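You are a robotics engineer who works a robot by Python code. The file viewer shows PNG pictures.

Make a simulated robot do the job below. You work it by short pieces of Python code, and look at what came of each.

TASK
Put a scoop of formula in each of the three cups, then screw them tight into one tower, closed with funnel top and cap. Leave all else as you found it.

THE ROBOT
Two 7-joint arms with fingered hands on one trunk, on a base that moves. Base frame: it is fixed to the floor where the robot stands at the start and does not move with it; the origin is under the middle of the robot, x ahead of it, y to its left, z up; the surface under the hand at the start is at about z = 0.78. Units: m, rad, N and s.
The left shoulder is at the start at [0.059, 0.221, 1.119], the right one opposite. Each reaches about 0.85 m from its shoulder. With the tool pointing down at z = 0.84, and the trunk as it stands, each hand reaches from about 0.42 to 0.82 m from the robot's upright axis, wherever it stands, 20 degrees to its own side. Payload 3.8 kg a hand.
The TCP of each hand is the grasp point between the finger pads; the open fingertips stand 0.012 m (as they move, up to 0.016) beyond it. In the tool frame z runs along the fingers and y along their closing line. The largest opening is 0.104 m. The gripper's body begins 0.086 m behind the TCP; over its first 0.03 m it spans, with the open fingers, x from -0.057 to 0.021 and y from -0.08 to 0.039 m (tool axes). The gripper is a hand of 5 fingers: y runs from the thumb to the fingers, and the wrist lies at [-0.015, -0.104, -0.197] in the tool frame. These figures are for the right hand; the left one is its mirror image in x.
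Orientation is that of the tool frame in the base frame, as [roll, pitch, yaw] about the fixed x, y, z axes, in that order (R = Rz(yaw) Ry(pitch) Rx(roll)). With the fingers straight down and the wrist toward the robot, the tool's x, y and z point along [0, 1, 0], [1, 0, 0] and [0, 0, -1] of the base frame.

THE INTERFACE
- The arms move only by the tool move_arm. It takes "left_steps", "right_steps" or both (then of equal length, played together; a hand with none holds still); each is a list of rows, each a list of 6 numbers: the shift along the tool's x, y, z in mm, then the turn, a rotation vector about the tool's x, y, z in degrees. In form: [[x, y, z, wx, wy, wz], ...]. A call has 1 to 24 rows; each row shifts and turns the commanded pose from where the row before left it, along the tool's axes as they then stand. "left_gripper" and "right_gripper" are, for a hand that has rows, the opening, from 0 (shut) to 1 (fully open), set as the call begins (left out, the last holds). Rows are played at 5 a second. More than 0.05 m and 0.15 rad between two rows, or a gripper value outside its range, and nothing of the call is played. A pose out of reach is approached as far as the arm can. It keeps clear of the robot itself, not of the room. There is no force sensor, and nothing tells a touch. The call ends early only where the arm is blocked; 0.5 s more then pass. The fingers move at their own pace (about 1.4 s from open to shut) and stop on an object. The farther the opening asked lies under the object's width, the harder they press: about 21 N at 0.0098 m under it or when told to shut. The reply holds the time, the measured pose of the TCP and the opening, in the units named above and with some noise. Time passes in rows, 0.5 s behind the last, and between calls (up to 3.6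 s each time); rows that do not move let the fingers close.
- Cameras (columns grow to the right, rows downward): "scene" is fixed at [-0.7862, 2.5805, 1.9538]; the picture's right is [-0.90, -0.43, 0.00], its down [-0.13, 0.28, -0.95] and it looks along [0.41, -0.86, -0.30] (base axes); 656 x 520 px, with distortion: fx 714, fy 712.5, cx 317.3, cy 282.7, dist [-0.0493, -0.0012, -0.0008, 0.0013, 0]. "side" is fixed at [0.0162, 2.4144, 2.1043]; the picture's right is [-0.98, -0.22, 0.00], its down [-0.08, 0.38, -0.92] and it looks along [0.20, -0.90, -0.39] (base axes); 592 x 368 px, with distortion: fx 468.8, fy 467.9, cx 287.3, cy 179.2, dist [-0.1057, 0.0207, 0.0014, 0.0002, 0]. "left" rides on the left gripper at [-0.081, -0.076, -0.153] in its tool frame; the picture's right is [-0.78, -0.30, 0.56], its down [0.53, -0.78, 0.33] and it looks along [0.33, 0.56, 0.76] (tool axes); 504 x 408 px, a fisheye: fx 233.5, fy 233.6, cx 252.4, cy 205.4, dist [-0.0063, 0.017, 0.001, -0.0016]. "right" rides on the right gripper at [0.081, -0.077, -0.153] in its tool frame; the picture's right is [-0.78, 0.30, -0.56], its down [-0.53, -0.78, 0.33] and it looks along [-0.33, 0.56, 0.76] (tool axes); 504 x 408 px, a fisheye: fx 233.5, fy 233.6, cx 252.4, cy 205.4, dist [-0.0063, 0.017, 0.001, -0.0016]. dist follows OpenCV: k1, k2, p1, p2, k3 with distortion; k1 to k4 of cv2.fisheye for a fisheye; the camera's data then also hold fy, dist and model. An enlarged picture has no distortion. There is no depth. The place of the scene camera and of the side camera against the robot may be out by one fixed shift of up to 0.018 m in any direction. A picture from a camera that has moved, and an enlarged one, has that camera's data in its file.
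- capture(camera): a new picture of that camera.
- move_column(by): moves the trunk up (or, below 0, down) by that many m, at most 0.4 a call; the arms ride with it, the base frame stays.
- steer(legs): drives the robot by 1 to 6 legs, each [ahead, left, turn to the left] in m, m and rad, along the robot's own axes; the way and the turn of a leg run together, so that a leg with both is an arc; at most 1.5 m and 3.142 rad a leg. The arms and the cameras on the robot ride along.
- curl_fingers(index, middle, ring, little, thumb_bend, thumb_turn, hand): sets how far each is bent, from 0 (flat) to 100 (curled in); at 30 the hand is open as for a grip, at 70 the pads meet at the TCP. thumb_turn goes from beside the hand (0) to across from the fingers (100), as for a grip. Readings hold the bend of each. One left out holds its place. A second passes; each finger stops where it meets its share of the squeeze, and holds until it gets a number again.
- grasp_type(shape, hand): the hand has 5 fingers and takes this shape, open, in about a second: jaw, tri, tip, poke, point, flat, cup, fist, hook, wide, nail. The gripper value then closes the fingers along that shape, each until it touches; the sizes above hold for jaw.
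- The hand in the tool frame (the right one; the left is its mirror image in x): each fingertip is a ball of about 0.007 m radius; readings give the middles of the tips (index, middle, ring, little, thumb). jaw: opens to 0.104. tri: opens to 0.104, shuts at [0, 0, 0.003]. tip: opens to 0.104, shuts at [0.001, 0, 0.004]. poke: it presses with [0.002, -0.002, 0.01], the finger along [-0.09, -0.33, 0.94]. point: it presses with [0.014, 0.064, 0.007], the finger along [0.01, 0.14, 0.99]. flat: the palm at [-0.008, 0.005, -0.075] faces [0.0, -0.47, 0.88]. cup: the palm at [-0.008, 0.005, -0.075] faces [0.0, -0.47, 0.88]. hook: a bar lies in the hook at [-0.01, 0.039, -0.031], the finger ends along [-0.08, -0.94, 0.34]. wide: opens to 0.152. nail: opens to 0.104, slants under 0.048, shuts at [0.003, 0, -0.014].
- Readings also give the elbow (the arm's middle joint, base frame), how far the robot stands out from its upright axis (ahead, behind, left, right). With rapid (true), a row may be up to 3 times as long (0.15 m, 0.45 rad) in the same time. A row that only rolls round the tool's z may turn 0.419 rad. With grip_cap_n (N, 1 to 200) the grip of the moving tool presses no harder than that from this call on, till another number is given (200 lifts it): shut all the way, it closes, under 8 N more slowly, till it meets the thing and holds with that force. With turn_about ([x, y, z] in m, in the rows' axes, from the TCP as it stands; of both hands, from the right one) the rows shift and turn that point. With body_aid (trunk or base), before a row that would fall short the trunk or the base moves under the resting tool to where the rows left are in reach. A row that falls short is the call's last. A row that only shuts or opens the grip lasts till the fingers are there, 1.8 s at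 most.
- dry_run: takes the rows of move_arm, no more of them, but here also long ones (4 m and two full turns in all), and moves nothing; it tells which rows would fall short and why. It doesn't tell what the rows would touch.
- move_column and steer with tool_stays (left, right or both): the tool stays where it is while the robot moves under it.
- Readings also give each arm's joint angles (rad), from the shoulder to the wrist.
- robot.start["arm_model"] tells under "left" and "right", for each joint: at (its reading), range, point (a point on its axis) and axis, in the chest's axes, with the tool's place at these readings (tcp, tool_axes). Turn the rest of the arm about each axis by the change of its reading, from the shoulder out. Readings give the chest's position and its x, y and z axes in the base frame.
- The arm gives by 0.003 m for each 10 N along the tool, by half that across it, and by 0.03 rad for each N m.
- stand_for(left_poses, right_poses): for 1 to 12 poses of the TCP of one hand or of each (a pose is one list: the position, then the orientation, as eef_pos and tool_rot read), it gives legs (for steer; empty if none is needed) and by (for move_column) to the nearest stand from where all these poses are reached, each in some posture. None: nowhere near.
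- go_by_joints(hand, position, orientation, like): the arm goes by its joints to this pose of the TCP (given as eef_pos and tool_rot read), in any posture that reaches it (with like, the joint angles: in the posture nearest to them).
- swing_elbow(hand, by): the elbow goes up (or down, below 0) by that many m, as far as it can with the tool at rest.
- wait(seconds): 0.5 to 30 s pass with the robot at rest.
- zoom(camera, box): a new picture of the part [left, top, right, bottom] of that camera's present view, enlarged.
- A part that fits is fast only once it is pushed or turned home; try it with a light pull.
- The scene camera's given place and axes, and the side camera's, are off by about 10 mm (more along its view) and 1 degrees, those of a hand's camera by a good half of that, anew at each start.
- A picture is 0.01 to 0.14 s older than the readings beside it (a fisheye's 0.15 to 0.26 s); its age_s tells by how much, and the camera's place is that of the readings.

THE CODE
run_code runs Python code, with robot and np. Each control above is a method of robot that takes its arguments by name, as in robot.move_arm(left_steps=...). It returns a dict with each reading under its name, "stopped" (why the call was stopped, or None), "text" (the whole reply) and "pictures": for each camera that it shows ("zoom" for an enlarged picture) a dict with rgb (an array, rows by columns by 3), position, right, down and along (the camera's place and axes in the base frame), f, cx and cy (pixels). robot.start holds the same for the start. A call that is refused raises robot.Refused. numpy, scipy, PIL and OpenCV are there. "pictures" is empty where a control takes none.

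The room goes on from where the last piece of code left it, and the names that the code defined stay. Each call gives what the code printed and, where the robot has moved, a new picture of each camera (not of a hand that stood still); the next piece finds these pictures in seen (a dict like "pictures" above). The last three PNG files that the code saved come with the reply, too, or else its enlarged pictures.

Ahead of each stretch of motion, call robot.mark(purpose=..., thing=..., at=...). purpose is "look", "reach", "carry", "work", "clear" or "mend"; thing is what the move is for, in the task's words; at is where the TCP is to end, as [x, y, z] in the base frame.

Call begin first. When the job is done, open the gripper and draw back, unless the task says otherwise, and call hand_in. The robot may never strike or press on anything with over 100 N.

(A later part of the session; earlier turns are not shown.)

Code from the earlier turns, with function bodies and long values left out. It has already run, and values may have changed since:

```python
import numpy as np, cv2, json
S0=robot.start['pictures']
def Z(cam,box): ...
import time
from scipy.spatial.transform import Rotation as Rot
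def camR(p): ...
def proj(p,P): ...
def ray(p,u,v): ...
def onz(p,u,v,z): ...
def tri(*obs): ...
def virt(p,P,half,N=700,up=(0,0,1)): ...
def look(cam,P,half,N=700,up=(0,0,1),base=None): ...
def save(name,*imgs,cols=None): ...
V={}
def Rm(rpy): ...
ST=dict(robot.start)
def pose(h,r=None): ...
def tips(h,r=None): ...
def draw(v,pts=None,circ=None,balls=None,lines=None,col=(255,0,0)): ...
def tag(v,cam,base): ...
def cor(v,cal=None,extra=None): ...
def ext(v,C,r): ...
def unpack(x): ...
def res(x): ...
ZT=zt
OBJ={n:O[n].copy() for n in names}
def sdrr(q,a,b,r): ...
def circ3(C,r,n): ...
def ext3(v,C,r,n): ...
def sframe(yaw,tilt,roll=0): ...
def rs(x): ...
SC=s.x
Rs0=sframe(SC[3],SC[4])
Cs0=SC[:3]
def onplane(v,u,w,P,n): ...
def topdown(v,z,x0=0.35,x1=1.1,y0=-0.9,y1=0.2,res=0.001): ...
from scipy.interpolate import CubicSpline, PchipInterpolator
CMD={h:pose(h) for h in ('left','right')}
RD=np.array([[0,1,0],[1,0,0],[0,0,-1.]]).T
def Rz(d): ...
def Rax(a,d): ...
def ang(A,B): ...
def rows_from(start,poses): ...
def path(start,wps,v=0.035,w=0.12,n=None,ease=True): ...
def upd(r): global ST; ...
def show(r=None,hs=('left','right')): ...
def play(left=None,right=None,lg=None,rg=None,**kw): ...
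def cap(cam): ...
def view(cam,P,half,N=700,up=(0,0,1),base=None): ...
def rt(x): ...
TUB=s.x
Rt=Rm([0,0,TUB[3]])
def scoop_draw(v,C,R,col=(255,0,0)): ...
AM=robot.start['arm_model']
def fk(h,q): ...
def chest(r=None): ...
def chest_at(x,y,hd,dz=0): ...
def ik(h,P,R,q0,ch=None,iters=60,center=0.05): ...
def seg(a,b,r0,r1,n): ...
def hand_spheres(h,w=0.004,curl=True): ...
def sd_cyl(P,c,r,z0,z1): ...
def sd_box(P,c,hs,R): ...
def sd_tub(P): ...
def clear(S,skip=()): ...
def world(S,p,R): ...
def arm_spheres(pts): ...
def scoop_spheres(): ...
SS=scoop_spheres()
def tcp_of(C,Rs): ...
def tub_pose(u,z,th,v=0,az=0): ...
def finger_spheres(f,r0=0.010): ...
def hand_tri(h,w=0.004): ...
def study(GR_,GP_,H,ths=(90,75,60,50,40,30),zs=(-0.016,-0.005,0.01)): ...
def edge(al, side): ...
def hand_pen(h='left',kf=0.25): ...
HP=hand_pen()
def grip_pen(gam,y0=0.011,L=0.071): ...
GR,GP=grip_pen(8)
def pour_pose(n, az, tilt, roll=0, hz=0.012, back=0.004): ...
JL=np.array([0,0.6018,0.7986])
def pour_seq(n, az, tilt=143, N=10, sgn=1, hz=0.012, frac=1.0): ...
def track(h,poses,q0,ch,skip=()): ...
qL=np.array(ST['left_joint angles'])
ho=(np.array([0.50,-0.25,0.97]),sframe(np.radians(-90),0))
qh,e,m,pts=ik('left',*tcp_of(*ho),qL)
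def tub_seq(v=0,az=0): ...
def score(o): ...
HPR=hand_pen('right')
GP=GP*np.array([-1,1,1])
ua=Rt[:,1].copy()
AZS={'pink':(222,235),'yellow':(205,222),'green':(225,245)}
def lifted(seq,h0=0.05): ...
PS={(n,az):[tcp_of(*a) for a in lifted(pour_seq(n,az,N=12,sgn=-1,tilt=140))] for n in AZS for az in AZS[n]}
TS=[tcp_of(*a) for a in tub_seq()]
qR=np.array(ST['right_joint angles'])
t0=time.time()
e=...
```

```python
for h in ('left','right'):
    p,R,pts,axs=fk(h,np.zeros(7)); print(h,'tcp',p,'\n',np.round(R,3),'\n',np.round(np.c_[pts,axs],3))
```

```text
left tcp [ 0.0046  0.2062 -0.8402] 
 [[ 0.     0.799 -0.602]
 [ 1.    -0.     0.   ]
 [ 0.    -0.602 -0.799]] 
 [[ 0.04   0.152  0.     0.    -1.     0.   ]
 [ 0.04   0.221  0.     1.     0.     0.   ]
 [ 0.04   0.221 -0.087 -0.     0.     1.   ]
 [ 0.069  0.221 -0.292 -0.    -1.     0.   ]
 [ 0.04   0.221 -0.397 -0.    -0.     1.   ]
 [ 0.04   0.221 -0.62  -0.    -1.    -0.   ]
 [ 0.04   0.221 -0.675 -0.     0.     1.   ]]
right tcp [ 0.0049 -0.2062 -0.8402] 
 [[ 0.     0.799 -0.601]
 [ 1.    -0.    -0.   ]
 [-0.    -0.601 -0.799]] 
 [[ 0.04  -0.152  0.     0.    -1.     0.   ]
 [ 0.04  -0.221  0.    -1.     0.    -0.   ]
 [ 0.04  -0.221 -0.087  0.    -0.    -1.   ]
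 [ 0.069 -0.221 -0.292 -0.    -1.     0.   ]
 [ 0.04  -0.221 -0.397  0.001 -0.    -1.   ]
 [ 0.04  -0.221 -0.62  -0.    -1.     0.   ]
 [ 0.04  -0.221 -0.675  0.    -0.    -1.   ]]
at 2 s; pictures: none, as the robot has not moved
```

```python
Z0={h:fk(h,np.zeros(7)) for h in ('left','right')}
SW=np.radians(np.arange(-180,180,4.0))
def aik(h,P,R,ch):
    c,C=ch; sg=1 if h=='left' else -1
    Pd=C.T@(np.array(P)-c); Rd=C.T@R; p0,R0_,pts,_=Z0[h]; S=np.array([0.0397,0.2211*sg,0.0002])
    Rh=Rd@R0_.T; W=Pd+Rh@(pts[5]-p0); a=pts[3]-S; b=pts[5]-pts[3]; a[1]=b[1]=0
    d=W-S; D=np.linalg.norm(d); la,lb=np.linalg.norm(a),np.linalg.norm(b); cs=(D*D-la*la-lb*lb)/(2*la*lb)
    if abs(cs)>1: return None
    q4=np.arccos(cs)+np.arctan2(a[0],-a[2])-np.arctan2(b[0],-b[2]); R4=Rot.from_rotvec([0,-q4,0]).as_matrix()
    w=a+R4@b; w/=np.linalg.norm(w); F0=np.array([w,[0,1,0],np.cross(w,[0,1,0])]).T
    u=d/D; e1=np.cross([0,0,1.],u); e1/=np.linalg.norm(e1); e2=np.cross(u,e1)
    n=np.cos(SW)[:,None]*e1+np.sin(SW)[:,None]*e2; F=np.stack([np.tile(u,(len(SW),1)),n,np.cross(u,n)],2); R3=F@F0.T
    E=Rot.from_matrix(R3).as_euler('YXZ'); out=[]
    Ew=Rot.from_matrix(np.transpose(R3@R4,(0,2,1))@Rh).as_euler('ZYZ'); wr=lambda x:(x+np.pi)%(2*np.pi)-np.pi
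    el=(S+R3@a)@C.T+c
    for sb in (0,1):
        e=E if sb==0 else np.c_[E[:,0]+np.pi,np.pi-E[:,1],E[:,2]+np.pi]
        q123=np.c_[wr(-e[:,0]-0.9)+0.9,wr(sg*e[:,1]),wr(sg*e[:,2])]
        for wb in (0,1):
            f=Ew if wb==0 else np.c_[Ew[:,0]+np.pi,-Ew[:,1],Ew[:,2]+np.pi]
            out.append(np.c_[q123,np.full(len(SW),q4),wr(sg*f[:,0]),-f[:,1],wr(sg*f[:,2]),el])
    Q=np.concatenate(out); rg=np.array(AM[h]['range']); m=np.minimum(Q[:,:7]-rg[:,0],rg[:,1]-Q[:,:7]); m[:,3]=min(rg[1+2,1]-q4,q4-0.35)
    ok=m.min(1)>0; return Q[ok],m[ok]
import warnings; warnings.filterwarnings('ignore')
Q,m=aik('right',*pose('right'),chest()); i=np.argmin(np.abs(Q[:,:7]-qR).sum(1)); print(Q[i],qR)
Q,m=aik('left',*pose('left'),chest()); i=np.argmin(np.abs(Q[:,:7]-qL).sum(1)); print(Q[i],qL)
def dp(h,poses,ch,q0=None,step=0.45,zmin=0.88):
    prev=None; hist=[]
    for k,(p,R) in enumerate(poses):
        a=aik(h,p,R,ch)
        if a is None or len(a[0])==0: return -1,k,None
        Q,m=a; mm=np.minimum(m.min(1),(Q[:,9]-zmin)*4)
        if prev is None:
            val=mm.copy()
            if q0 is not None: val[np.abs(Q[:,:7]-q0).max(1)>step]=-9
            bk=None
        else:
            Dm=np.abs(Q[:,None,:7]-prev[0][None,:,:7]); cand=np.where(Dm.max(2)<step,prev[1][None,:]-1e-3*(Dm**2).sum(2),-9)
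            bk=cand.argmax(1); val=np.minimum(cand.max(1),mm)
        if val.max()<-5: return -2,k,None
        prev=(Q,val); hist.append((Q,bk,m))
    i=prev[1].argmax(); best=prev[1][i]; qs=[];ms=[]
    for Q,bk,m in hist[::-1]:
        qs.append(Q[i]); ms.append(m[i]); i=bk[i] if bk is not None else 0
    qs=np.array(qs[::-1]); ms=np.array(ms[::-1]); return best,int(ms.min(0).argmin()+1),qs
def dense(ps): 
    out=[ps[0]]
    for a,b in zip(ps[:-1],ps[1:]): out+=path(a,[b],v=0.045,w=0.14,ease=False)
    return out
def tub_seq(v=0,az=0): return [tub_pose(u,z,th,v,az) for u,z,th in [(-0.02,1.0,70),(-0.028,0.92,82),(-0.005,0.888,76),(0.045,0.888,55),(0.052,0.92,45),(0.05,0.96,30),(0.04,1.01,15)]]
TS=dense([tcp_of(*a) for a in tub_seq()]); FULL={k:dense([TS[-1]]+v) for k,v in PS.items()}
t0=time.time()
for st in [(0.10,-0.2,10),(0.15,-0.15,10),(0.12,-0.15,0),(0.12,-0.1,0),(0.12,-0.25,20),(0.08,-0.3,20),(0.05,-0.2,15)]:
  for dz in (0.0,0.1):
    ch=chest_at(*st,dz); b,j,qs=dp('right',TS,ch); line=f'{st} {dz} tub {b:.2f}@{j} |'
    for k,v in FULL.items():
        b,j,qs=dp('right',v,ch); line+=f' {k[0][0]}{k[1]} {b:.2f}@{j}'
    print(line)
print(time.time()-t0)
```

```text
[-0.0981  1.9711  0.2932  1.5031  1.917  -0.9499  0.0609  0.121  -0.4868  1.2285] [-0.113  1.981  0.302  1.489  1.932 -0.948  0.052]
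[ 1.1013  0.0582 -0.6669  1.6192  0.223  -1.8021  0.6904  0.3088  0.2197  0.962 ] [ 1.1    0.051 -0.656  1.614  0.215 -1.805  0.679]
(0.1, -0.2, 10) 0.0 tub 0.15@6 | p222 0.06@7 p235 0.13@7 y205 -2.00@14 y222 -0.10@7 g225 -1.00@6 g245 -1.00@8
(0.1, -0.2, 10) 0.1 tub 0.26@3 | p222 0.13@7 p235 0.07@4 y205 0.02@2 y222 0.21@2 g225 -1.00@7 g245 0.07@4
(0.15, -0.15, 10) 0.0 tub 0.23@6 | p222 -0.06@7 p235 0.15@7 y205 -0.17@6 y222 -0.15@2 g225 -1.00@5 g245 -1.00@6
(0.15, -0.15, 10) 0.1 tub 0.31@2 | p222 0.16@7 p235 0.29@7 y205 0.08@7 y222 0.20@2 g225 -1.00@5 g245 -1.00@7
(0.12, -0.15, 0) 0.0 tub 0.21@3 | p222 0.05@7 p235 0.13@7 y205 -0.15@2 y222 -0.12@6 g225 -1.00@6 g245 -1.00@8
(0.12, -0.15, 0) 0.1 tub 0.30@6 | p222 0.13@2 p235 -1.00@20 y205 0.08@2 y222 0.21@2 g225 -1.00@7 g245 0.12@4
(0.12, -0.1, 0) 0.0 tub 0.21@6 | p222 0.03@2 p235 0.16@7 y205 -0.15@2 y222 -0.12@7 g225 -1.00@7 g245 -1.00@8
(0.12, -0.1, 0) 0.1 tub 0.31@6 | p222 0.21@7 p235 0.10@4 y205 0.13@7 y222 0.20@2 g225 -1.00@7 g245 0.14@4
(0.12, -0.25, 20) 0.0 tub 0.19@6 | p222 -0.01@2 p235 0.04@7 y205 -2.00@14 y222 -0.14@2 g225 -1.00@4 g245 -1.00@6
(0.12, -0.25, 20) 0.1 tub 0.28@6 | p222 0.08@2 p235 0.28@2 y205 -2.00@12 y222 0.18@2 g225 -1.00@5 g245 -1.00@7
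(0.08, -0.3, 20) 0.0 tub 0.11@6 | p222 0.00@7 p235 0.12@7 y205 -2.00@16 y222 -0.11@2 g225 -1.00@6 g245 -1.00@8
(0.08, -0.3, 20) 0.1 tub 0.23@6 | p222 0.03@2 p235 -1.00@19 y205 -2.00@13 y222 0.14@2 g225 0.01@4 g245 0.10@4
(0.05, -0.2, 15) 0.0 tub 0.15@6 | p222 0.12@7 p235 0.17@7 y205 -0.13@2 y222 -0.06@5 g225 -1.00@7 g245 0.03@7
(0.05, -0.2, 15) 0.1 tub 0.25@3 | p222 0.17@7 p235 -1.00@18 y205 0.02@2 y222 0.22@7 g225 -1.00@8 g245 0.17@4
3.426304817199707
at 2 s; pictures: none, as the robot has not moved
```

```python
ua=-Rt[:,1].copy(); AZ=np.degrees(np.arctan2(ua[1],ua[0]))%360
def lip_pose(cup,az,th,hz=0.012,back=0.004):
    # cup=(x,y,rim z); lowest point of the scoop hz over the rim, the lip over the middle
    Rs=sframe(np.radians(az),-np.radians(th)); d=np.array([np.cos(np.radians(az)),np.sin(np.radians(az)),0])
    C=np.array([cup[0],cup[1],0])-back*d-0.015*np.r_[Rs[:2,0],0]; C[2]=cup[2]+hz-(SS[:48,:3]@Rs.T)[:,2].min(); return C,Rs
def cupof(n): return np.array([OBJ[n][0],OBJ[n][1],ZT+OBJ[n][2]])
def pitch_seq(cup,az,t1=140,t0=25): return [lip_pose(cup,az,th,hz=0.012+(0.02 if th==t0 else 0)) for th in np.linspace(t0,t1,14)]
AZS={'pink':(215,228,240),'yellow':(200,215,228),'green':(215,235,255)}
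PS={(n,az):[tcp_of(*a) for a in pitch_seq(cupof(n),az)] for n in AZS for az in AZS[n]}
for k,v in PS.items(): print(k,min(clear(world(HPR,*a)) for a in v))
def tub_seq(v=0,az=0): return [tub_pose(u,z,th,v,az) for u,z,th in [(-0.02,1.0,70),(-0.028,0.92,82),(-0.005,0.888,76),(0.045,0.888,55),(0.052,0.92,45),(0.05,0.96,30),(0.04,1.01,20)]]
TS=dense([tcp_of(*a) for a in tub_seq()]); FULL={k:dense([TS[-1]]+v) for k,v in PS.items()}
for st in [(0.10,-0.2,10),(0.15,-0.15,10),(0.12,-0.15,0),(0.12,-0.1,0),(0.12,-0.1,10),(0.12,-0.25,20),(0.15,-0.2,20)]:
  for dz in (0.0,0.1):
    ch=chest_at(*st,dz); b,j,qs=dp('right',TS,ch); line=f'{st} {dz} tub {b:.2f}@{j} |'
    for k,v in FULL.items():
        b,j,qs=dp('right',v,ch); line+=f' {k[0][0]}{k[1]} {b:.2f}@{j}'
    print(line)
```

```text
('pink', 215) (-0.0333, 'med')
('pink', 228) (-0.0133, 'med')
('pink', 240) (-0.0223, 'poster')
('yellow', 200) (0.0087, 'warmer')
('yellow', 215) (0.0246, 'warmer')
('yellow', 228) (0.0334, 'med')
('green', 215) (0.0293, 'bottle')
('green', 235) (-0.003, 'bottle')
('green', 255) (-0.0066, 'bottle')
(0.1, -0.2, 10) 0.0 tub 0.24@6 | p215 -1.00@3 p228 -1.00@3 p240 -1.00@3 y200 -1.00@3 y215 -1.00@3 y228 -1.00@3 g215 -1.00@25 g235 -1.00@27 g255 0.19@4
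(0.1, -0.2, 10) 0.1 tub 0.34@6 | p215 -1.00@3 p228 -1.00@3 p240 -1.00@3 y200 -1.00@3 y215 -1.00@3 y228 -1.00@4 g215 0.05@4 g235 0.14@4 g255 0.19@2
(0.15, -0.15, 10) 0.0 tub 0.23@6 | p215 -1.00@5 p228 -1.00@5 p240 -2.00@5 y200 -1.00@5 y215 -1.00@6 y228 -1.00@6 g215 -1.00@22 g235 -1.00@22 g255 0.01@4
(0.15, -0.15, 10) 0.1 tub 0.35@6 | p215 -1.00@5 p228 -1.00@5 p240 -1.00@6 y200 -1.00@5 y215 -1.00@6 y228 -1.00@6 g215 -1.00@23 g235 -1.00@24 g255 0.14@4
(0.12, -0.15, 0) 0.0 tub 0.28@6 | p215 -1.00@2 p228 -1.00@3 p240 -1.00@3 y200 -1.00@2 y215 -1.00@3 y228 -1.00@3 g215 -1.00@25 g235 -1.00@28 g255 0.16@2
(0.12, -0.15, 0) 0.1 tub 0.37@6 | p215 -1.00@3 p228 -1.00@3 p240 -1.00@3 y200 -1.00@3 y215 -1.00@3 y228 -1.00@3 g215 0.05@4 g235 0.13@2 g255 0.15@2
(0.12, -0.1, 0) 0.0 tub 0.29@6 | p215 -1.00@3 p228 -1.00@3 p240 -1.00@3 y200 -1.00@3 y215 -1.00@3 y228 -1.00@4 g215 -1.00@24 g235 -1.00@28 g255 0.24@4
(0.12, -0.1, 0) 0.1 tub 0.38@6 | p215 -1.00@3 p228 -1.00@3 p240 -1.00@4 y200 -1.00@3 y215 -1.00@4 y228 -1.00@4 g215 0.01@4 g235 0.15@4 g255 0.33@2
(0.12, -0.1, 10) 0.0 tub 0.23@6 | p215 -1.00@4 p228 -1.00@5 p240 -1.00@5 y200 -1.00@4 y215 -1.00@5 y228 -1.00@6 g215 -1.00@22 g235 -1.00@23 g255 0.13@4
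(0.12, -0.1, 10) 0.1 tub 0.34@6 | p215 -1.00@5 p228 -1.00@5 p240 -1.00@5 y200 -1.00@4 y215 -1.00@5 y228 -1.00@6 g215 -1.00@23 g235 0.04@4 g255 0.23@4
(0.12, -0.25, 20) 0.0 tub 0.20@3 | p215 -1.00@4 p228 -1.00@4 p240 -1.00@4 y200 -1.00@4 y215 -1.00@5 y228 -1.00@5 g215 -1.00@24 g235 -1.00@24 g255 0.02@4
(0.12, -0.25, 20) 0.1 tub 0.31@6 | p215 -1.00@4 p228 -1.00@4 p240 -2.00@4 y200 -1.00@4 y215 -1.00@5 y228 -1.00@5 g215 0.00@4 g235 0.03@4 g255 0.18@4
(0.15, -0.2, 20) 0.0 tub 0.22@2 | p215 -2.00@5 p228 -1.00@6 p240 -1.00@6 y200 -1.00@6 y215 -1.00@7 y228 -1.00@7 g215 -1.00@21 g235 -1.00@22 g255 -1.00@24
(0.15, -0.2, 20) 0.1 tub 0.31@1 | p215 -1.00@6 p228 -1.00@6 p240 -1.00@6 y200 -1.00@6 y215 -1.00@7 y228 -1.00@7 g215 -1.00@22 g235 -1.00@23 g255 0.05@4
at 2 s; pictures: none, as the robot has not moved
```

```python
def gen_pour(cup,x,t0=20,t1=140,n=15):
    ths=np.linspace(t0,t1,n); kn=[t0,50,90,t1]; ps=PchipInterpolator(kn,x[:4])(ths); ro=PchipInterpolator(kn,[0,x[4],x[5],x[6]])(ths); out=[]
    for th,a,r_ in zip(ths,ps,ro):
        C,Rs=lip_pose(cup,a,th,hz=0.012+0.02*max(0,(45-th)/25)); out.append((C,Rs@Rz(r_)))
    return out
HPs=HPR[::2]
def eval_pour(cup,x,ch,start,q0=None,skip=(),full=False):
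    ps=[tcp_of(*a) for a in gen_pour(cup,x)]; cl=min(clear(world(HPs,*a),skip)[0] for a in ps)
    d=dense([start]+ps); b,j,qs=dp('right',d,ch,q0=q0); rot=sum(ang(a[1],b_[1]) for a,b_ in zip(d[:-1],d[1:]))
    if qs is None: sc=-1+0.01*j*(b==-1)+min(cl,0)*5
    else: sc=min(b,cl*12,0.4)-0.03*rot-0.01*np.abs(np.diff(qs[:,:7],axis=0)).max(1).sum()
    return (sc,b,j,cl,rot,qs) if full else sc
def opt_pour(cup,x0,ch,start,it=70,seed=0,skip=()):
    rng=np.random.default_rng(seed); x=np.array(x0,float); best=eval_pour(cup,x,ch,start,skip=skip)
    for k in range(it):
        y=x+rng.normal(size=7)*[20,15,10,6,10,10,6]*(1 if k<it/2 else 0.5)*(rng.random(7)<0.6); s_=eval_pour(cup,y,ch,start,skip=skip)
        if s_>best: x,best=y,s_
    return x,eval_pour(cup,x,ch,start,skip=skip,full=True)
t0=time.time()
for st in [(0.13,-0.1,10,0.1)]:
    ch=chest_at(*st)
    for sw in (-1,1):
        ua=sw*Rt[:,1].copy(); AZ=np.degrees(np.arctan2(ua[1],ua[0]))%360; TS=dense([tcp_of(*a) for a in tub_seq()]); print(st,'sweep',AZ,dp('right',TS,ch)[:2])
        for n in ('green','yellow','pink'):
            x0={(-1,'green'):[270,260,255,250,0,0,0],(-1,'yellow'):[290,265,235,222,0,0,0],(-1,'pink'):[330,290,240,228,20,20,0],(1,'green'):[120,170,230,250,0,0,0],(1,'yellow'):[80,130,200,222,-20,-20,0],(1,'pink'):[50,110,180,228,-30,-40,0]}[sw,n]
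            x,o=opt_pour(cupof(n),x0,ch,TS[-1]); print('  ',n,np.round(x),np.round(o[:5],3))
print(time.time()-t0)
```

```text
(0.13, -0.1, 10, 0.1) sweep 258.8923603281669 (np.float64(0.3374151542195356), 6)
   green [284. 282. 269. 249. -13. -27.  -3.] [0.211 0.337 6.    0.029 2.963]
   yellow [287. 292. 270. 220. -11.  33.  21.] [0.076 0.228 2.    0.018 3.24 ]
   pink [342. 294. 237. 231.  25.   4.   9.] [0.164 0.337 6.    0.029 4.479]
(0.13, -0.1, 10, 0.1) sweep 78.8923603281669 (np.float64(0.3521302687760559), 2)
   green [132. 200. 233. 261. -32. -36.  -3.] [0.239 0.45  5.    0.045 3.829]
   yellow [ 88. 155. 180. 223. -42. -41. -14.] [0.276 0.494 4.    0.038 2.941]
   pink [ 61.  93. 163. 231. -38. -27.  -0.] [0.076 0.26  2.    0.021 3.894]
33.619850873947144
at 2 s; pictures: none, as the robot has not moved
```

```python
ua=Rt[:,1].copy(); AZ=np.degrees(np.arctan2(ua[1],ua[0]))%360; TS=dense([tcp_of(*a) for a in tub_seq()])
def tool(azy,tilt=0,side=0):
    # y at azimuth azy; tilt>0 points the fingers forward (about x); side turns about y
    return Rz(azy)@RD@Rax([1,0,0],-tilt)@Rax([0,1,0],side)
def sidegrip(az,el,thumb):  # tool z towards azimuth az, el below level, closing line level; thumb=+1: thumb on the left
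    z=np.array([np.cos(np.radians(az))*np.cos(np.radians(el)),np.sin(np.radians(az))*np.cos(np.radians(el)),-np.sin(np.radians(el))])
    y=-thumb*np.array([-np.sin(np.radians(az)),np.cos(np.radians(az)),0]); return np.array([np.cross(y,z),y,z]).T
Bc=Cs0-0.012*Rs0[:,2]; RLp=tool(np.degrees(SC[3])-270); PLp=Bc-0.0025*RLp[:,0]
relL=(RLp.T@(Cs0-PLp),RLp.T@Rs0)
def left_for(C,Rs): R=Rs@relL[1].T; return np.array(C)-R@relL[0],R
HO=(np.array([0.55,-0.30,0.93]),sframe(np.radians(135),-np.radians(45)))
LP=dense([(PLp+[0,0,0.12],RLp),(PLp,RLp),(PLp+[0,0,0.08],RLp),left_for(*HO)])
RP=dense([tcp_of(*HO),TS[0]])
pk=np.array([OBJ['pink'][0],OBJ['pink'][1],ZT+0.016])
for az in (-30,-45,-60):
  for el in (35,45,55):
    print(az,el,clear(world(hand_tri('left',0.104),pk,sidegrip(az,el,-1)),skip=('pink',)),end=' ')
print()
gs=np.array([OBJ['green'][0],OBJ['green'][1],ZT+0.016])
XG=[132,200,233,261,-32,-36,-3]; XY=[88,155,180,223,-42,-41,-14]
for st in [(0.13,-0.1,10),(0.14,-0.15,5),(0.14,-0.2,5),(0.12,-0.2,0),(0.12,-0.15,0),(0.14,-0.2,10),(0.13,-0.15,-5)]:
  for dz in (0,0.05,0.1):
    ch=chest_at(*st,dz); f=lambda o:f'{o[0]:.2f}@{o[1]}'
    print(st,dz,'Lpick',f(dp('left',LP,ch)),'Rho',f(dp('right',RP,ch)),'tub',f(dp('right',TS,ch)),'g',f(eval_pour(cupof('green'),XG,ch,TS[-1],full=True)[1:3]),'y',f(eval_pour(cupof('yellow'),XY,ch,TS[-1],full=True)[1:3]),
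      'pink',[f(dp('left',[(pk,sidegrip(az,45,-1))],ch)) for az in (-10,-30)],'spot',[f(dp('left',[(gs,sidegrip(az,45,-1))],ch)) for az in (-20,-50)],
      'screw',[a for a in range(-180,200,20) if dp('right',[(gs+[0,0,0.07],tool(a))],ch)[0]>0.1])
```

```text
-30 35 (-0.0526, 'bottle') -30 45 (-0.0523, 'bottle') -30 55 (-0.0268, 'bottle') -45 35 (-0.0031, 'table') -45 45 (-0.0144, 'bottle') -45 55 (-0.0168, 'bottle') -60 35 (-0.0031, 'table') -60 45 (-0.0024, 'table') -60 55 (-0.0014, 'table') 
(0.13, -0.1, 10) 0 Lpick -1.00@0 Rho 0.26@2 tub 0.26@6 g 0.27@5 y 0.34@6 pink ['0.39@5', '0.44@7'] spot ['0.13@6', '0.29@7'] screw [-180, -160, -140, -120, -100, -80, -60, -40, 60, 80, 100, 120, 140, 160, 180]
(0.13, -0.1, 10) 0.05 Lpick -1.00@0 Rho 0.33@6 tub 0.32@6 g 0.37@5 y 0.41@4 pink ['0.38@2', '0.50@7'] spot ['0.15@2', '0.34@7'] screw [-180, -160, -140, -120, -100, -80, -60, -40, -20, 60, 80, 100, 120, 140, 160, 180]
(0.13, -0.1, 10) 0.1 Lpick -1.00@0 Rho 0.41@2 tub 0.35@2 g 0.45@4 y 0.49@4 pink ['0.29@7', '0.54@2'] spot ['0.26@6', '0.41@7'] screw [-180, -160, -140, -120, -100, -80, -60, -40, -20, 0, 20, 40, 60, 80, 100, 120, 140, 160, 180]
(0.14, -0.15, 5) 0 Lpick -1.00@0 Rho 0.18@6 tub 0.17@2 g 0.24@5 y 0.26@4 pink ['0.39@5', '0.45@7'] spot ['0.22@2', '0.26@4'] screw [-180, -160, -140, -120, -100, -80, -60, -40, -20, 0, 20, 40, 60, 80, 100, 120, 140, 160, 180]
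(0.14, -0.15, 5) 0.05 Lpick -1.00@0 Rho 0.26@2 tub 0.21@3 g 0.35@5 y 0.34@4 pink ['0.39@7', '0.49@7'] spot ['0.21@2', '0.37@7'] screw [-180, -160, -140, -120, -100, -80, -60, -40, -20, 0, 20, 40, 60, 80, 100, 120, 140, 160, 180]
(0.14, -0.15, 5) 0.1 Lpick -1.00@0 Rho 0.30@6 tub 0.25@6 g 0.44@5 y 0.54@4 pink ['0.46@7', '0.53@7'] spot ['0.25@2', '0.41@7'] screw [-180, -160, -140, -120, -100, -80, -60, -40, -20, 0, 20, 40, 60, 80, 100, 120, 140, 160, 180]
(0.14, -0.2, 5) 0 Lpick 0.10@2 Rho 0.18@6 tub 0.17@6 g 0.24@5 y 0.24@7 pink ['0.36@7', '0.48@7'] spot ['0.24@6', '0.16@4'] screw [-180, -160, -140, -120, -100, -80, -60, -40, -20, 0, 20, 40, 60, 80, 100, 120, 140, 160, 180]
(0.14, -0.2, 5) 0.05 Lpick 0.09@2 Rho 0.22@6 tub 0.22@6 g 0.33@5 y 0.27@4 pink ['0.40@7', '0.51@7'] spot ['0.20@6', '0.29@4'] screw [-180, -160, -140, -120, -100, -80, -60, -40, -20, 0, 20, 40, 60, 80, 100, 120, 140, 160, 180]
(0.14, -0.2, 5) 0.1 Lpick 0.06@2 Rho 0.28@3 tub 0.26@6 g 0.43@5 y 0.43@7 pink ['0.46@7', '0.56@7'] spot ['0.29@2', '0.44@4'] screw [-180, -160, -140, -120, -100, -80, -60, -40, -20, 0, 20, 40, 60, 80, 100, 120, 140, 160, 180]
(0.12, -0.2, 0) 0 Lpick 0.20@2 Rho 0.23@6 tub 0.22@6 g 0.24@5 y 0.17@3 pink ['0.37@7', '0.47@7'] spot ['0.23@3', '0.16@4'] screw [-180, -160, -140, -120, -100, -80, -60, -40, -20, 0, 20, 40, 60, 80, 100, 120, 140, 160, 180]
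(0.12, -0.2, 0) 0.05 Lpick 0.18@2 Rho 0.28@6 tub 0.26@6 g 0.31@5 y 0.31@6 pink ['0.40@7', '0.51@7'] spot ['0.21@6', '0.29@4'] screw [-180, -160, -140, -120, -100, -80, -60, -40, -20, 0, 20, 40, 60, 80, 100, 120, 140, 160, 180]
(0.12, -0.2, 0) 0.1 Lpick 0.15@2 Rho 0.32@6 tub 0.30@6 g 0.42@5 y 0.47@7 pink ['0.47@7', '0.57@7'] spot ['0.28@6', '0.44@4'] screw [-180, -160, -140, -120, -100, -80, -60, -40, -20, 0, 20, 40, 60, 80, 100, 120, 140, 160, 180]
(0.12, -0.15, 0) 0 Lpick -1.00@3 Rho 0.21@3 tub 0.21@3 g 0.23@5 y 0.31@6 pink ['0.39@3', '0.46@7'] spot ['0.27@3', '0.25@4'] screw [-180, -160, -140, -120, -100, -80, -60, -40, -20, 0, 20, 40, 60, 80, 100, 120, 140, 160, 180]
(0.12, -0.15, 0) 0.05 Lpick -1.00@2 Rho 0.27@3 tub 0.26@6 g 0.32@5 y 0.43@6 pink ['0.40@7', '0.50@7'] spot ['0.24@3', '0.36@7'] screw [-180, -160, -140, -120, -100, -80, -60, -40, -20, 0, 20, 40, 60, 80, 100, 120, 140, 160, 180]
(0.12, -0.15, 0) 0.1 Lpick -1.00@1 Rho 0.32@6 tub 0.30@6 g 0.43@5 y 0.57@6 pink ['0.46@7', '0.53@7'] spot ['0.25@2', '0.42@7'] screw [-180, -160, -140, -120, -100, -80, -60, -40, -20, 0, 20, 40, 60, 80, 100, 120, 140, 160, 180]
(0.14, -0.2, 10) 0 Lpick -1.00@0 Rho 0.20@6 tub 0.16@2 g 0.25@5 y 0.28@7 pink ['0.37@7', '0.50@7'] spot ['0.27@6', '0.21@4'] screw [-180, -160, -140, -120, -100, -80, -60, -40, -20, 0, 20, 40, 60, 80, 100, 120, 140, 160, 180]
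(0.14, -0.2, 10) 0.05 Lpick -1.00@0 Rho 0.25@2 tub 0.21@2 g 0.35@5 y 0.26@4 pink ['0.42@7', '0.54@7'] spot ['0.23@6', '0.34@4'] screw [-180, -160, -140, -120, -100, -80, -60, -40, -20, 0, 20, 40, 60, 80, 100, 120, 140, 160, 180]
(0.14, -0.2, 10) 0.1 Lpick -1.00@0 Rho 0.32@6 tub 0.22@2 g 0.43@4 y 0.41@4 pink ['0.49@7', '0.57@7'] spot ['0.29@6', '0.46@7'] screw [-180, -160, -140, -120, -100, -80, -60, -40, -20, 0, 20, 40, 60, 80, 100, 120, 140, 160, 180]
(0.13, -0.15, -5) 0 Lpick 0.12@2 Rho 0.25@3 tub 0.23@6 g 0.24@5 y 0.31@6 pink ['0.35@3', '0.44@7'] spot ['0.25@3', '0.18@4'] screw [-180, -160, -140, -120, -100, -80, -60, -40, -20, 0, 20, 40, 60, 80, 100, 120, 140, 160, 180]
(0.13, -0.15, -5) 0.05 Lpick 0.10@2 Rho 0.30@3 tub 0.29@3 g 0.31@5 y 0.42@6 pink ['0.37@7', '0.48@7'] spot ['0.21@6', '0.31@4'] screw [-180, -160, -140, -120, -100, -80, -60, -40, -20, 0, 20, 40, 60, 80, 100, 120, 140, 160, 180]
(0.13, -0.15, -5) 0.1 Lpick 0.06@2 Rho 0.35@6 tub 0.32@6 g 0.43@5 y 0.58@6 pink ['0.42@7', '0.52@7'] spot ['0.25@2', '0.41@7'] screw [-180, -160, -140, -120, -100, -80, -60, -40, -20, 0, 20, 40, 60, 80, 100, 120, 140, 160, 180]
at 2 s; pictures: none, as the robot has not moved
```

```python
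def sync(hs=('left','right'),r=None):
    for h in hs: CMD[h]=pose(h,r)
robot.mark(purpose='reach',thing='scoop',at=[float(a) for a in PLp])
r=robot.move_column(by=0.1); upd(r); print(r['stopped'],r['left_eef_pos'],r['right_eef_pos'],r['chest position'],r['chest axes'])
if not r['stopped'] and r['left_eef_pos'][2]>1.03:
    r=robot.steer(legs=[[0.11,-0.21,-0.02]]); upd(r)
sync(); print(r['text'])
```

```text
None [0.5891, 0.0024, 1.0537] [0.555, -0.4834, 1.1482] [-0.0106, 0.0003, 1.2281] [[0.9978, 0.0, -0.0667], [0.0, 1.0, 0.0003], [0.0667, -0.0003, 0.9978]]
t: 5.7
left_eef_pos: [0.6957, -0.2177, 1.0574]
left_tool_rot: [3.138, -0.001, 1.55]
left_width: 0.1037
left_shape: jaw
left_bend: [30.0, 30.0, 30.0, 30.0, 30.0, 97.0]
left_fingertips: [[-0.0062, 0.0575, 0.0034], [0.0117, 0.0587, 0.0036], [0.0276, 0.0599, -0.0007], [0.0435, 0.0574, -0.0185], [0.0001, -0.059, 0.0023]]
left_joint angles: [0.96, -0.08, -0.522, 1.478, 0.052, -1.731, 0.531]
left_elbow: [0.3856, -0.0314, 1.0635]
right_eef_pos: [0.6521, -0.7042, 1.1506]
right_tool_rot: [3.141, 0.0, 1.548]
right_width: 0.1037
right_shape: jaw
right_bend: [30.0, 30.0, 30.0, 30.0, 30.0, 97.0]
right_fingertips: [[0.0062, 0.0576, 0.0033], [-0.012, 0.059, 0.0041], [-0.028, 0.0592, -0.0004], [-0.0428, 0.057, -0.0188], [-0.0001, -0.059, 0.0019]]
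right_joint angles: [-0.471, 2.016, 0.513, 1.363, 1.941, -0.937, 0.026]
right_elbow: [0.2214, -0.693, 1.3336]
trunk travel left (down, up): [-0.299, 0.157]
robot x, y, heading: [0.11, -0.2129, -0.023]
stands out: [0.664, 0.39, 0.358, 0.544]
chest position: [0.0963, -0.207, 1.2281]
chest axes: [[0.9976, -0.0223, -0.0654], [0.0222, 0.9998, -0.0021], [0.0654, 0.0007, 0.9979]]
at 6 s; pictures: scene, right, left, side
```

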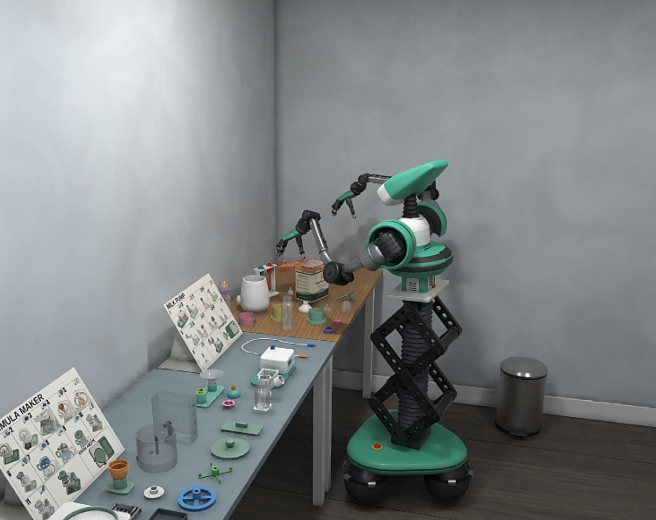

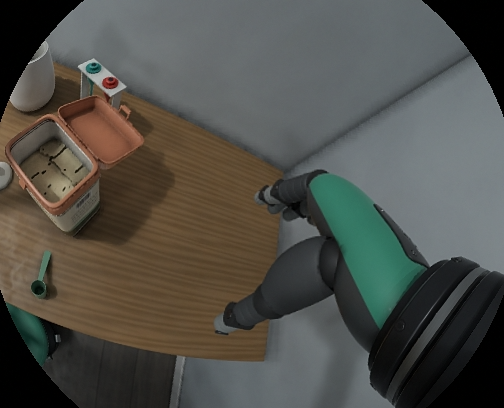

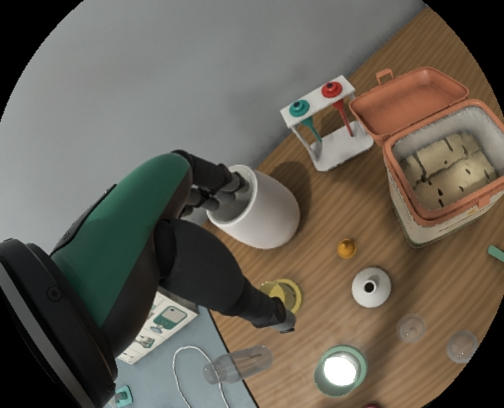

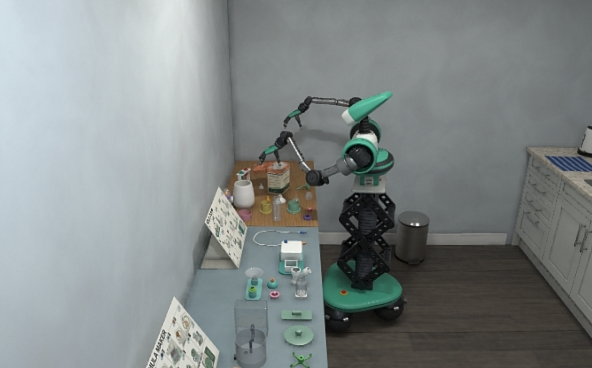

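```python
L2,R2=cap('left'),cap('right')
V['tub3','left']=view('left',[0.697,-0.434,0.94],0.095,N=900,base=L2); V['tub3','right']=view('right',[0.697,-0.434,0.94],0.095,N=900,base=R2)
def rr_pts(a,b,r,z,T=None):
    T=TUB if T is None else T; o=[]
    for k,(sx,sy) in enumerate([(1,1),(-1,1),(-1,-1),(1,-1)]):
        for t in np.linspace(0,np.pi/2,7)+k*np.pi/2: o.append([sx*(a-r)+r*np.cos(t),sy*(b-r)+r*np.sin(t),z])
    o.append(o[0]); return np.array(o)@Rm([0,0,T[3]]).T+[T[0],T[1],0]
save('a.png',*[draw(cor(V['tub3',c]),lines=[rr_pts(TUB[4],TUB[5],TUB[6],TUB[2])]) for c in ('left','right')])
ims=[]
for n in ('green','funnel','yellow'):
    v=view('left',[OBJ[n][0],OBJ[n][1],ZT+0.03],0.06,N=600,base=L2,up=(1,0,0)); V[n+'2','left']=v
    ims.append(draw(cor(v),circ=[((*OBJ[n][:2],ZT+OBJ[n][2]),OBJ[n][3]),((*OBJ[n][:2],ZT),OBJ[n][4])]))
for c,b in (('right',R2),('side',None),('scene',None)):
    v=view(c,Cs0-0.033*Rs0[:,0]-[0,0,0.005],0.062,N=600,base=b); V['scoop3',c]=v; ims.append(scoop_draw(cor(v),Cs0,Rs0))
save('b.png',*ims,cols=3)
```

```text
at 6 s; pictures: a.png, b.png
```

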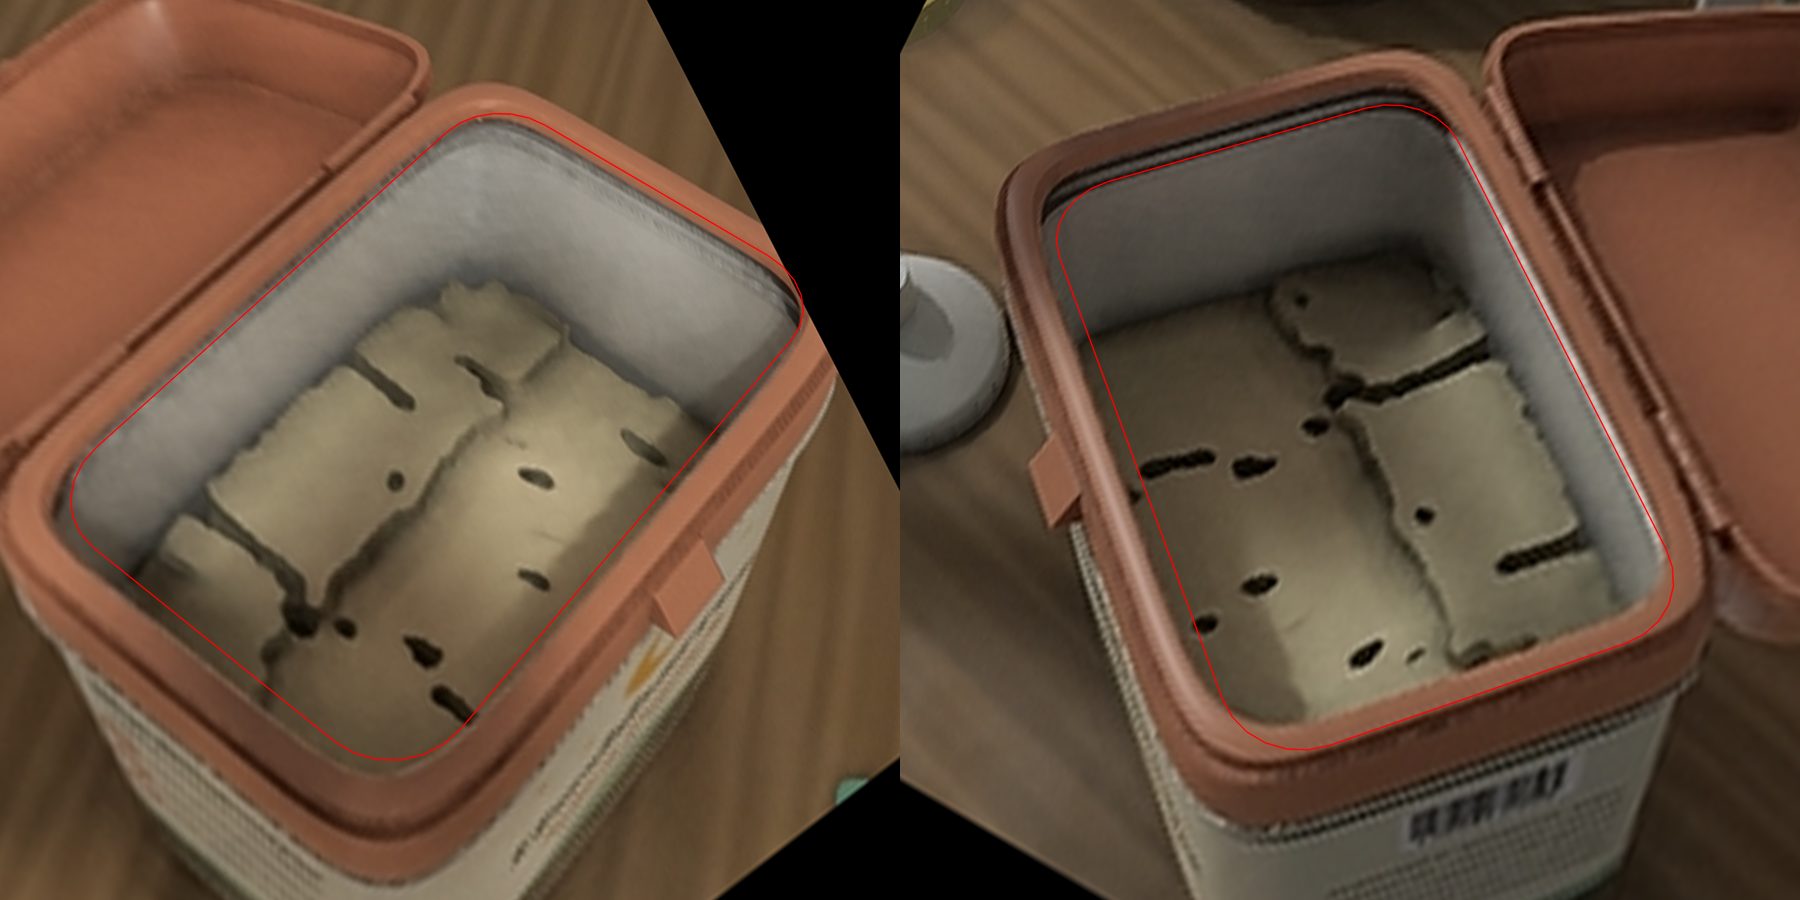

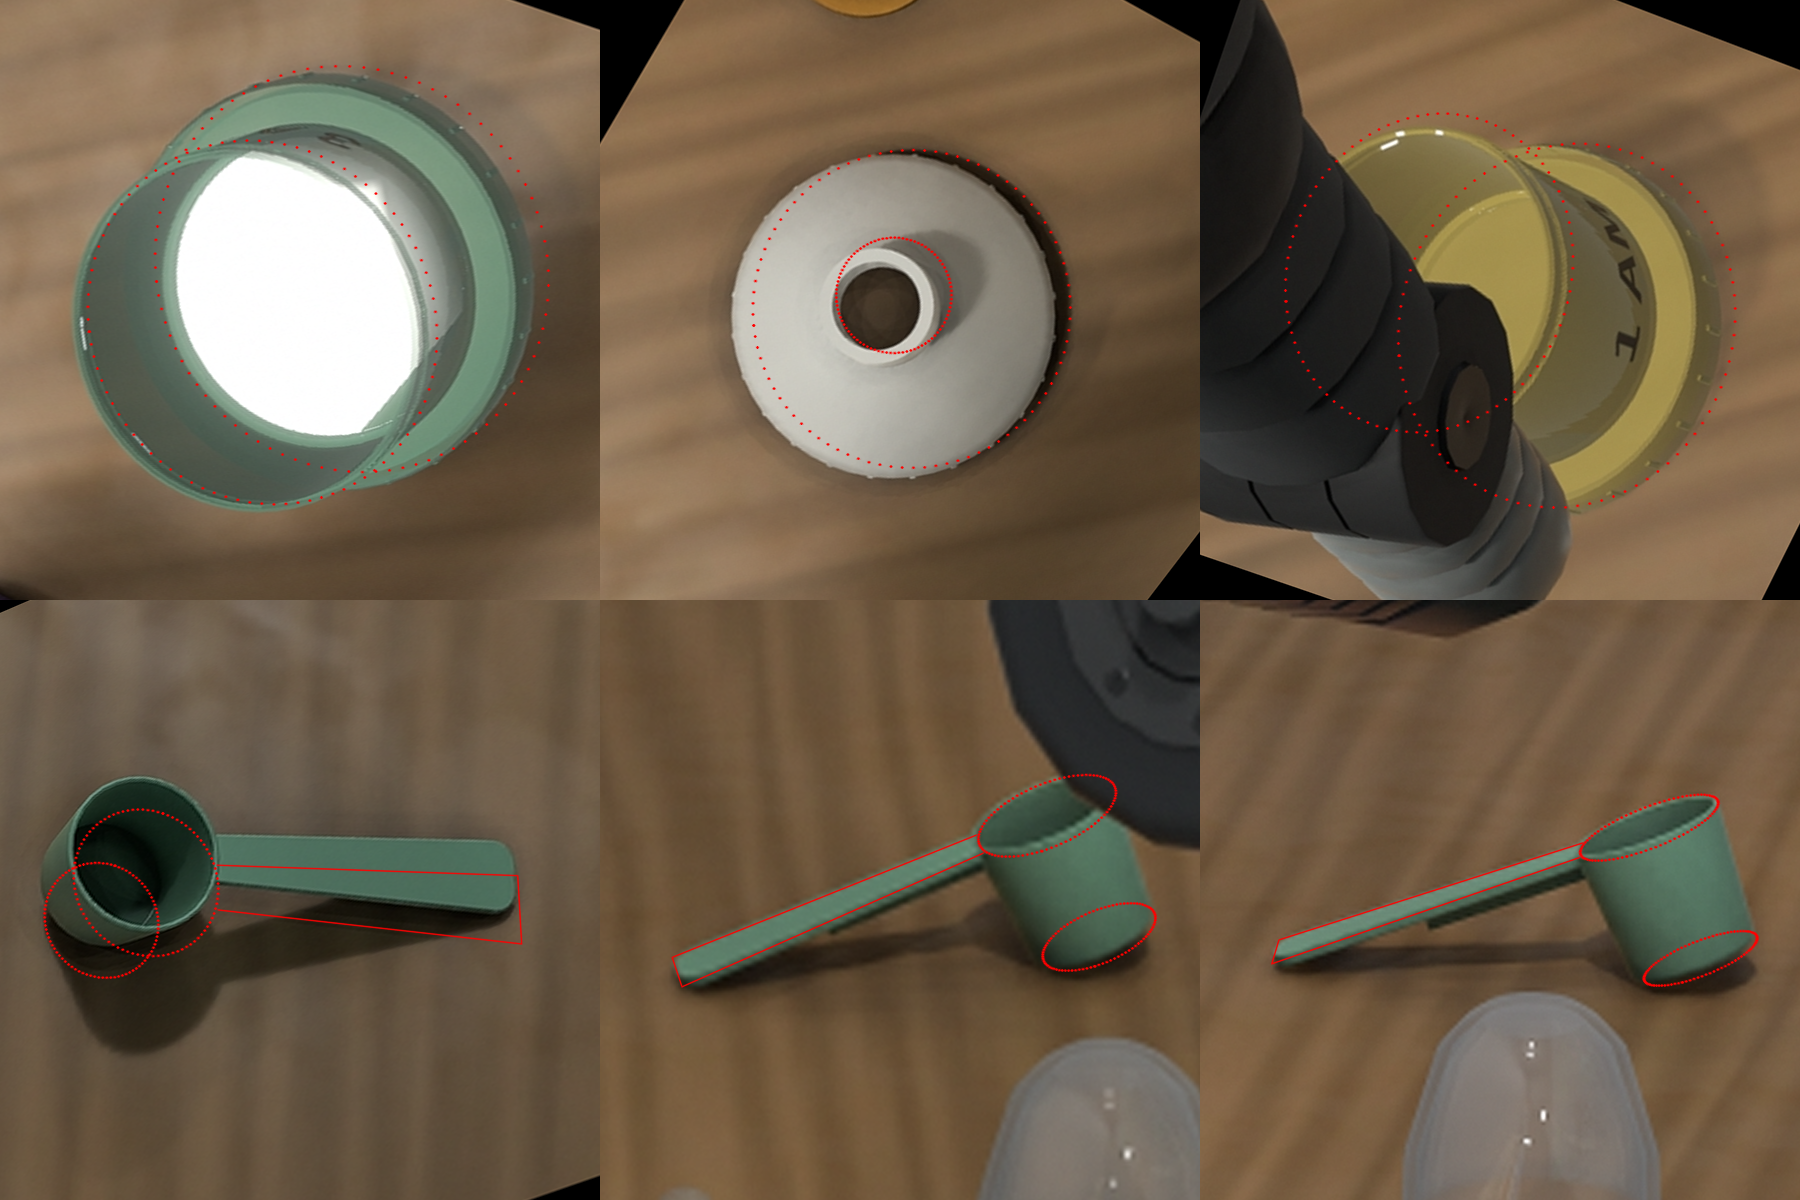

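```python
rc=robot.capture(camera='right'); print(rc['text']); print({k:v for k,v in rc['pictures']['right'].items() if k!='rgb'}); print(R2['position'],R2['along'],ST['pictures']['right']['position'])
ims=[]
for cam,h in (('scene','right'),('side','right'),('scene','left'),('side','left')):
    T=tips(h); v=view(cam,pose(h)[0],0.085,N=600); V['hand3',h,cam]=v
    ims.append(draw(cor(v),balls=[(t,0.007) for t in T]))
save('a.png',*ims,cols=2)
```

```text
taken
{'position': array([ 0.5769, -0.6207,  1.3036]), 'right': array([ 0.2771, -0.7818,  0.5586]), 'down': array([-0.7888, -0.517 , -0.3324]), 'along': array([ 0.5487, -0.3486, -0.76  ]), 'f': 233.5, 'cx': 252.4, 'cy': 205.4, 'fy': 233.6, 'dist': array([-0.0063,  0.017 ,  0.001 , -0.0016]), 'model': 'fisheye', 'age_s': 0.248}
Traceback (most recent call last):
  File "code28", line 2, in <module>
    rc=robot.capture(camera='right'); print(rc['text']); print({k:v for k,v in rc['pictures']['right'].items() if k!='rgb'}); print(R2['position'],R2['along'],ST['pictures']['right']['position'])
                                                                                                                                                               ~~~~~~~~~~~~~~^^^^^^^^^
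KeyError: 'right'
at 6 s; pictures: none, as the robot has not moved
```

```python
print(R2['position'],R2['along'],seen['right']['position'],seen['right']['along'])
for h,p_ in (('right',R2),('left',L2)):
    p,R=pose(h); print(h,R.T@(p_['position']-p),R.T@p_['along'])
    p,R=pose(h,robot.start); print(h,R.T@(S0[h]['position']-p),R.T@S0[h]['along'])
ims=[]
for cam,h in (('scene','right'),('side','right'),('scene','left'),('side','left')):
    T=tips(h); v=view(cam,pose(h)[0],0.085,N=600); V['hand3',h,cam]=v
    ims.append(draw(cor(v),balls=[(t,0.007) for t in T]))
save('a.png',*ims,cols=2)
v=view('right',Cs0-0.033*Rs0[:,0]-[0,0,0.005],0.062,N=600); v2_=view('left',[OBJ['funnel'][0],OBJ['funnel'][1],ZT+0.03],0.06,N=600,up=(1,0,0))
save('b.png',scoop_draw(cor(v),Cs0,Rs0),draw(cor(v2_),circ=[((*OBJ['funnel'][:2],ZT+OBJ['funnel'][2]),OBJ['funnel'][3])]))
```

```text
[ 0.5769 -0.6207  1.3036] [ 0.5487 -0.3486 -0.76  ] [ 0.5769 -0.6207  1.3036] [ 0.5487 -0.3486 -0.76  ]
right [ 0.0818 -0.077  -0.153 ] [-0.336   0.5561  0.7603]
right [ 0.0819 -0.0766 -0.1523] [-0.3333  0.5537  0.7632]
left [-0.0821 -0.0757 -0.1522] [0.3342 0.5572 0.7601]
left [-0.0814 -0.076  -0.1527] [0.3345 0.5559 0.7609]
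at 6 s; pictures: a.png, b.png
```

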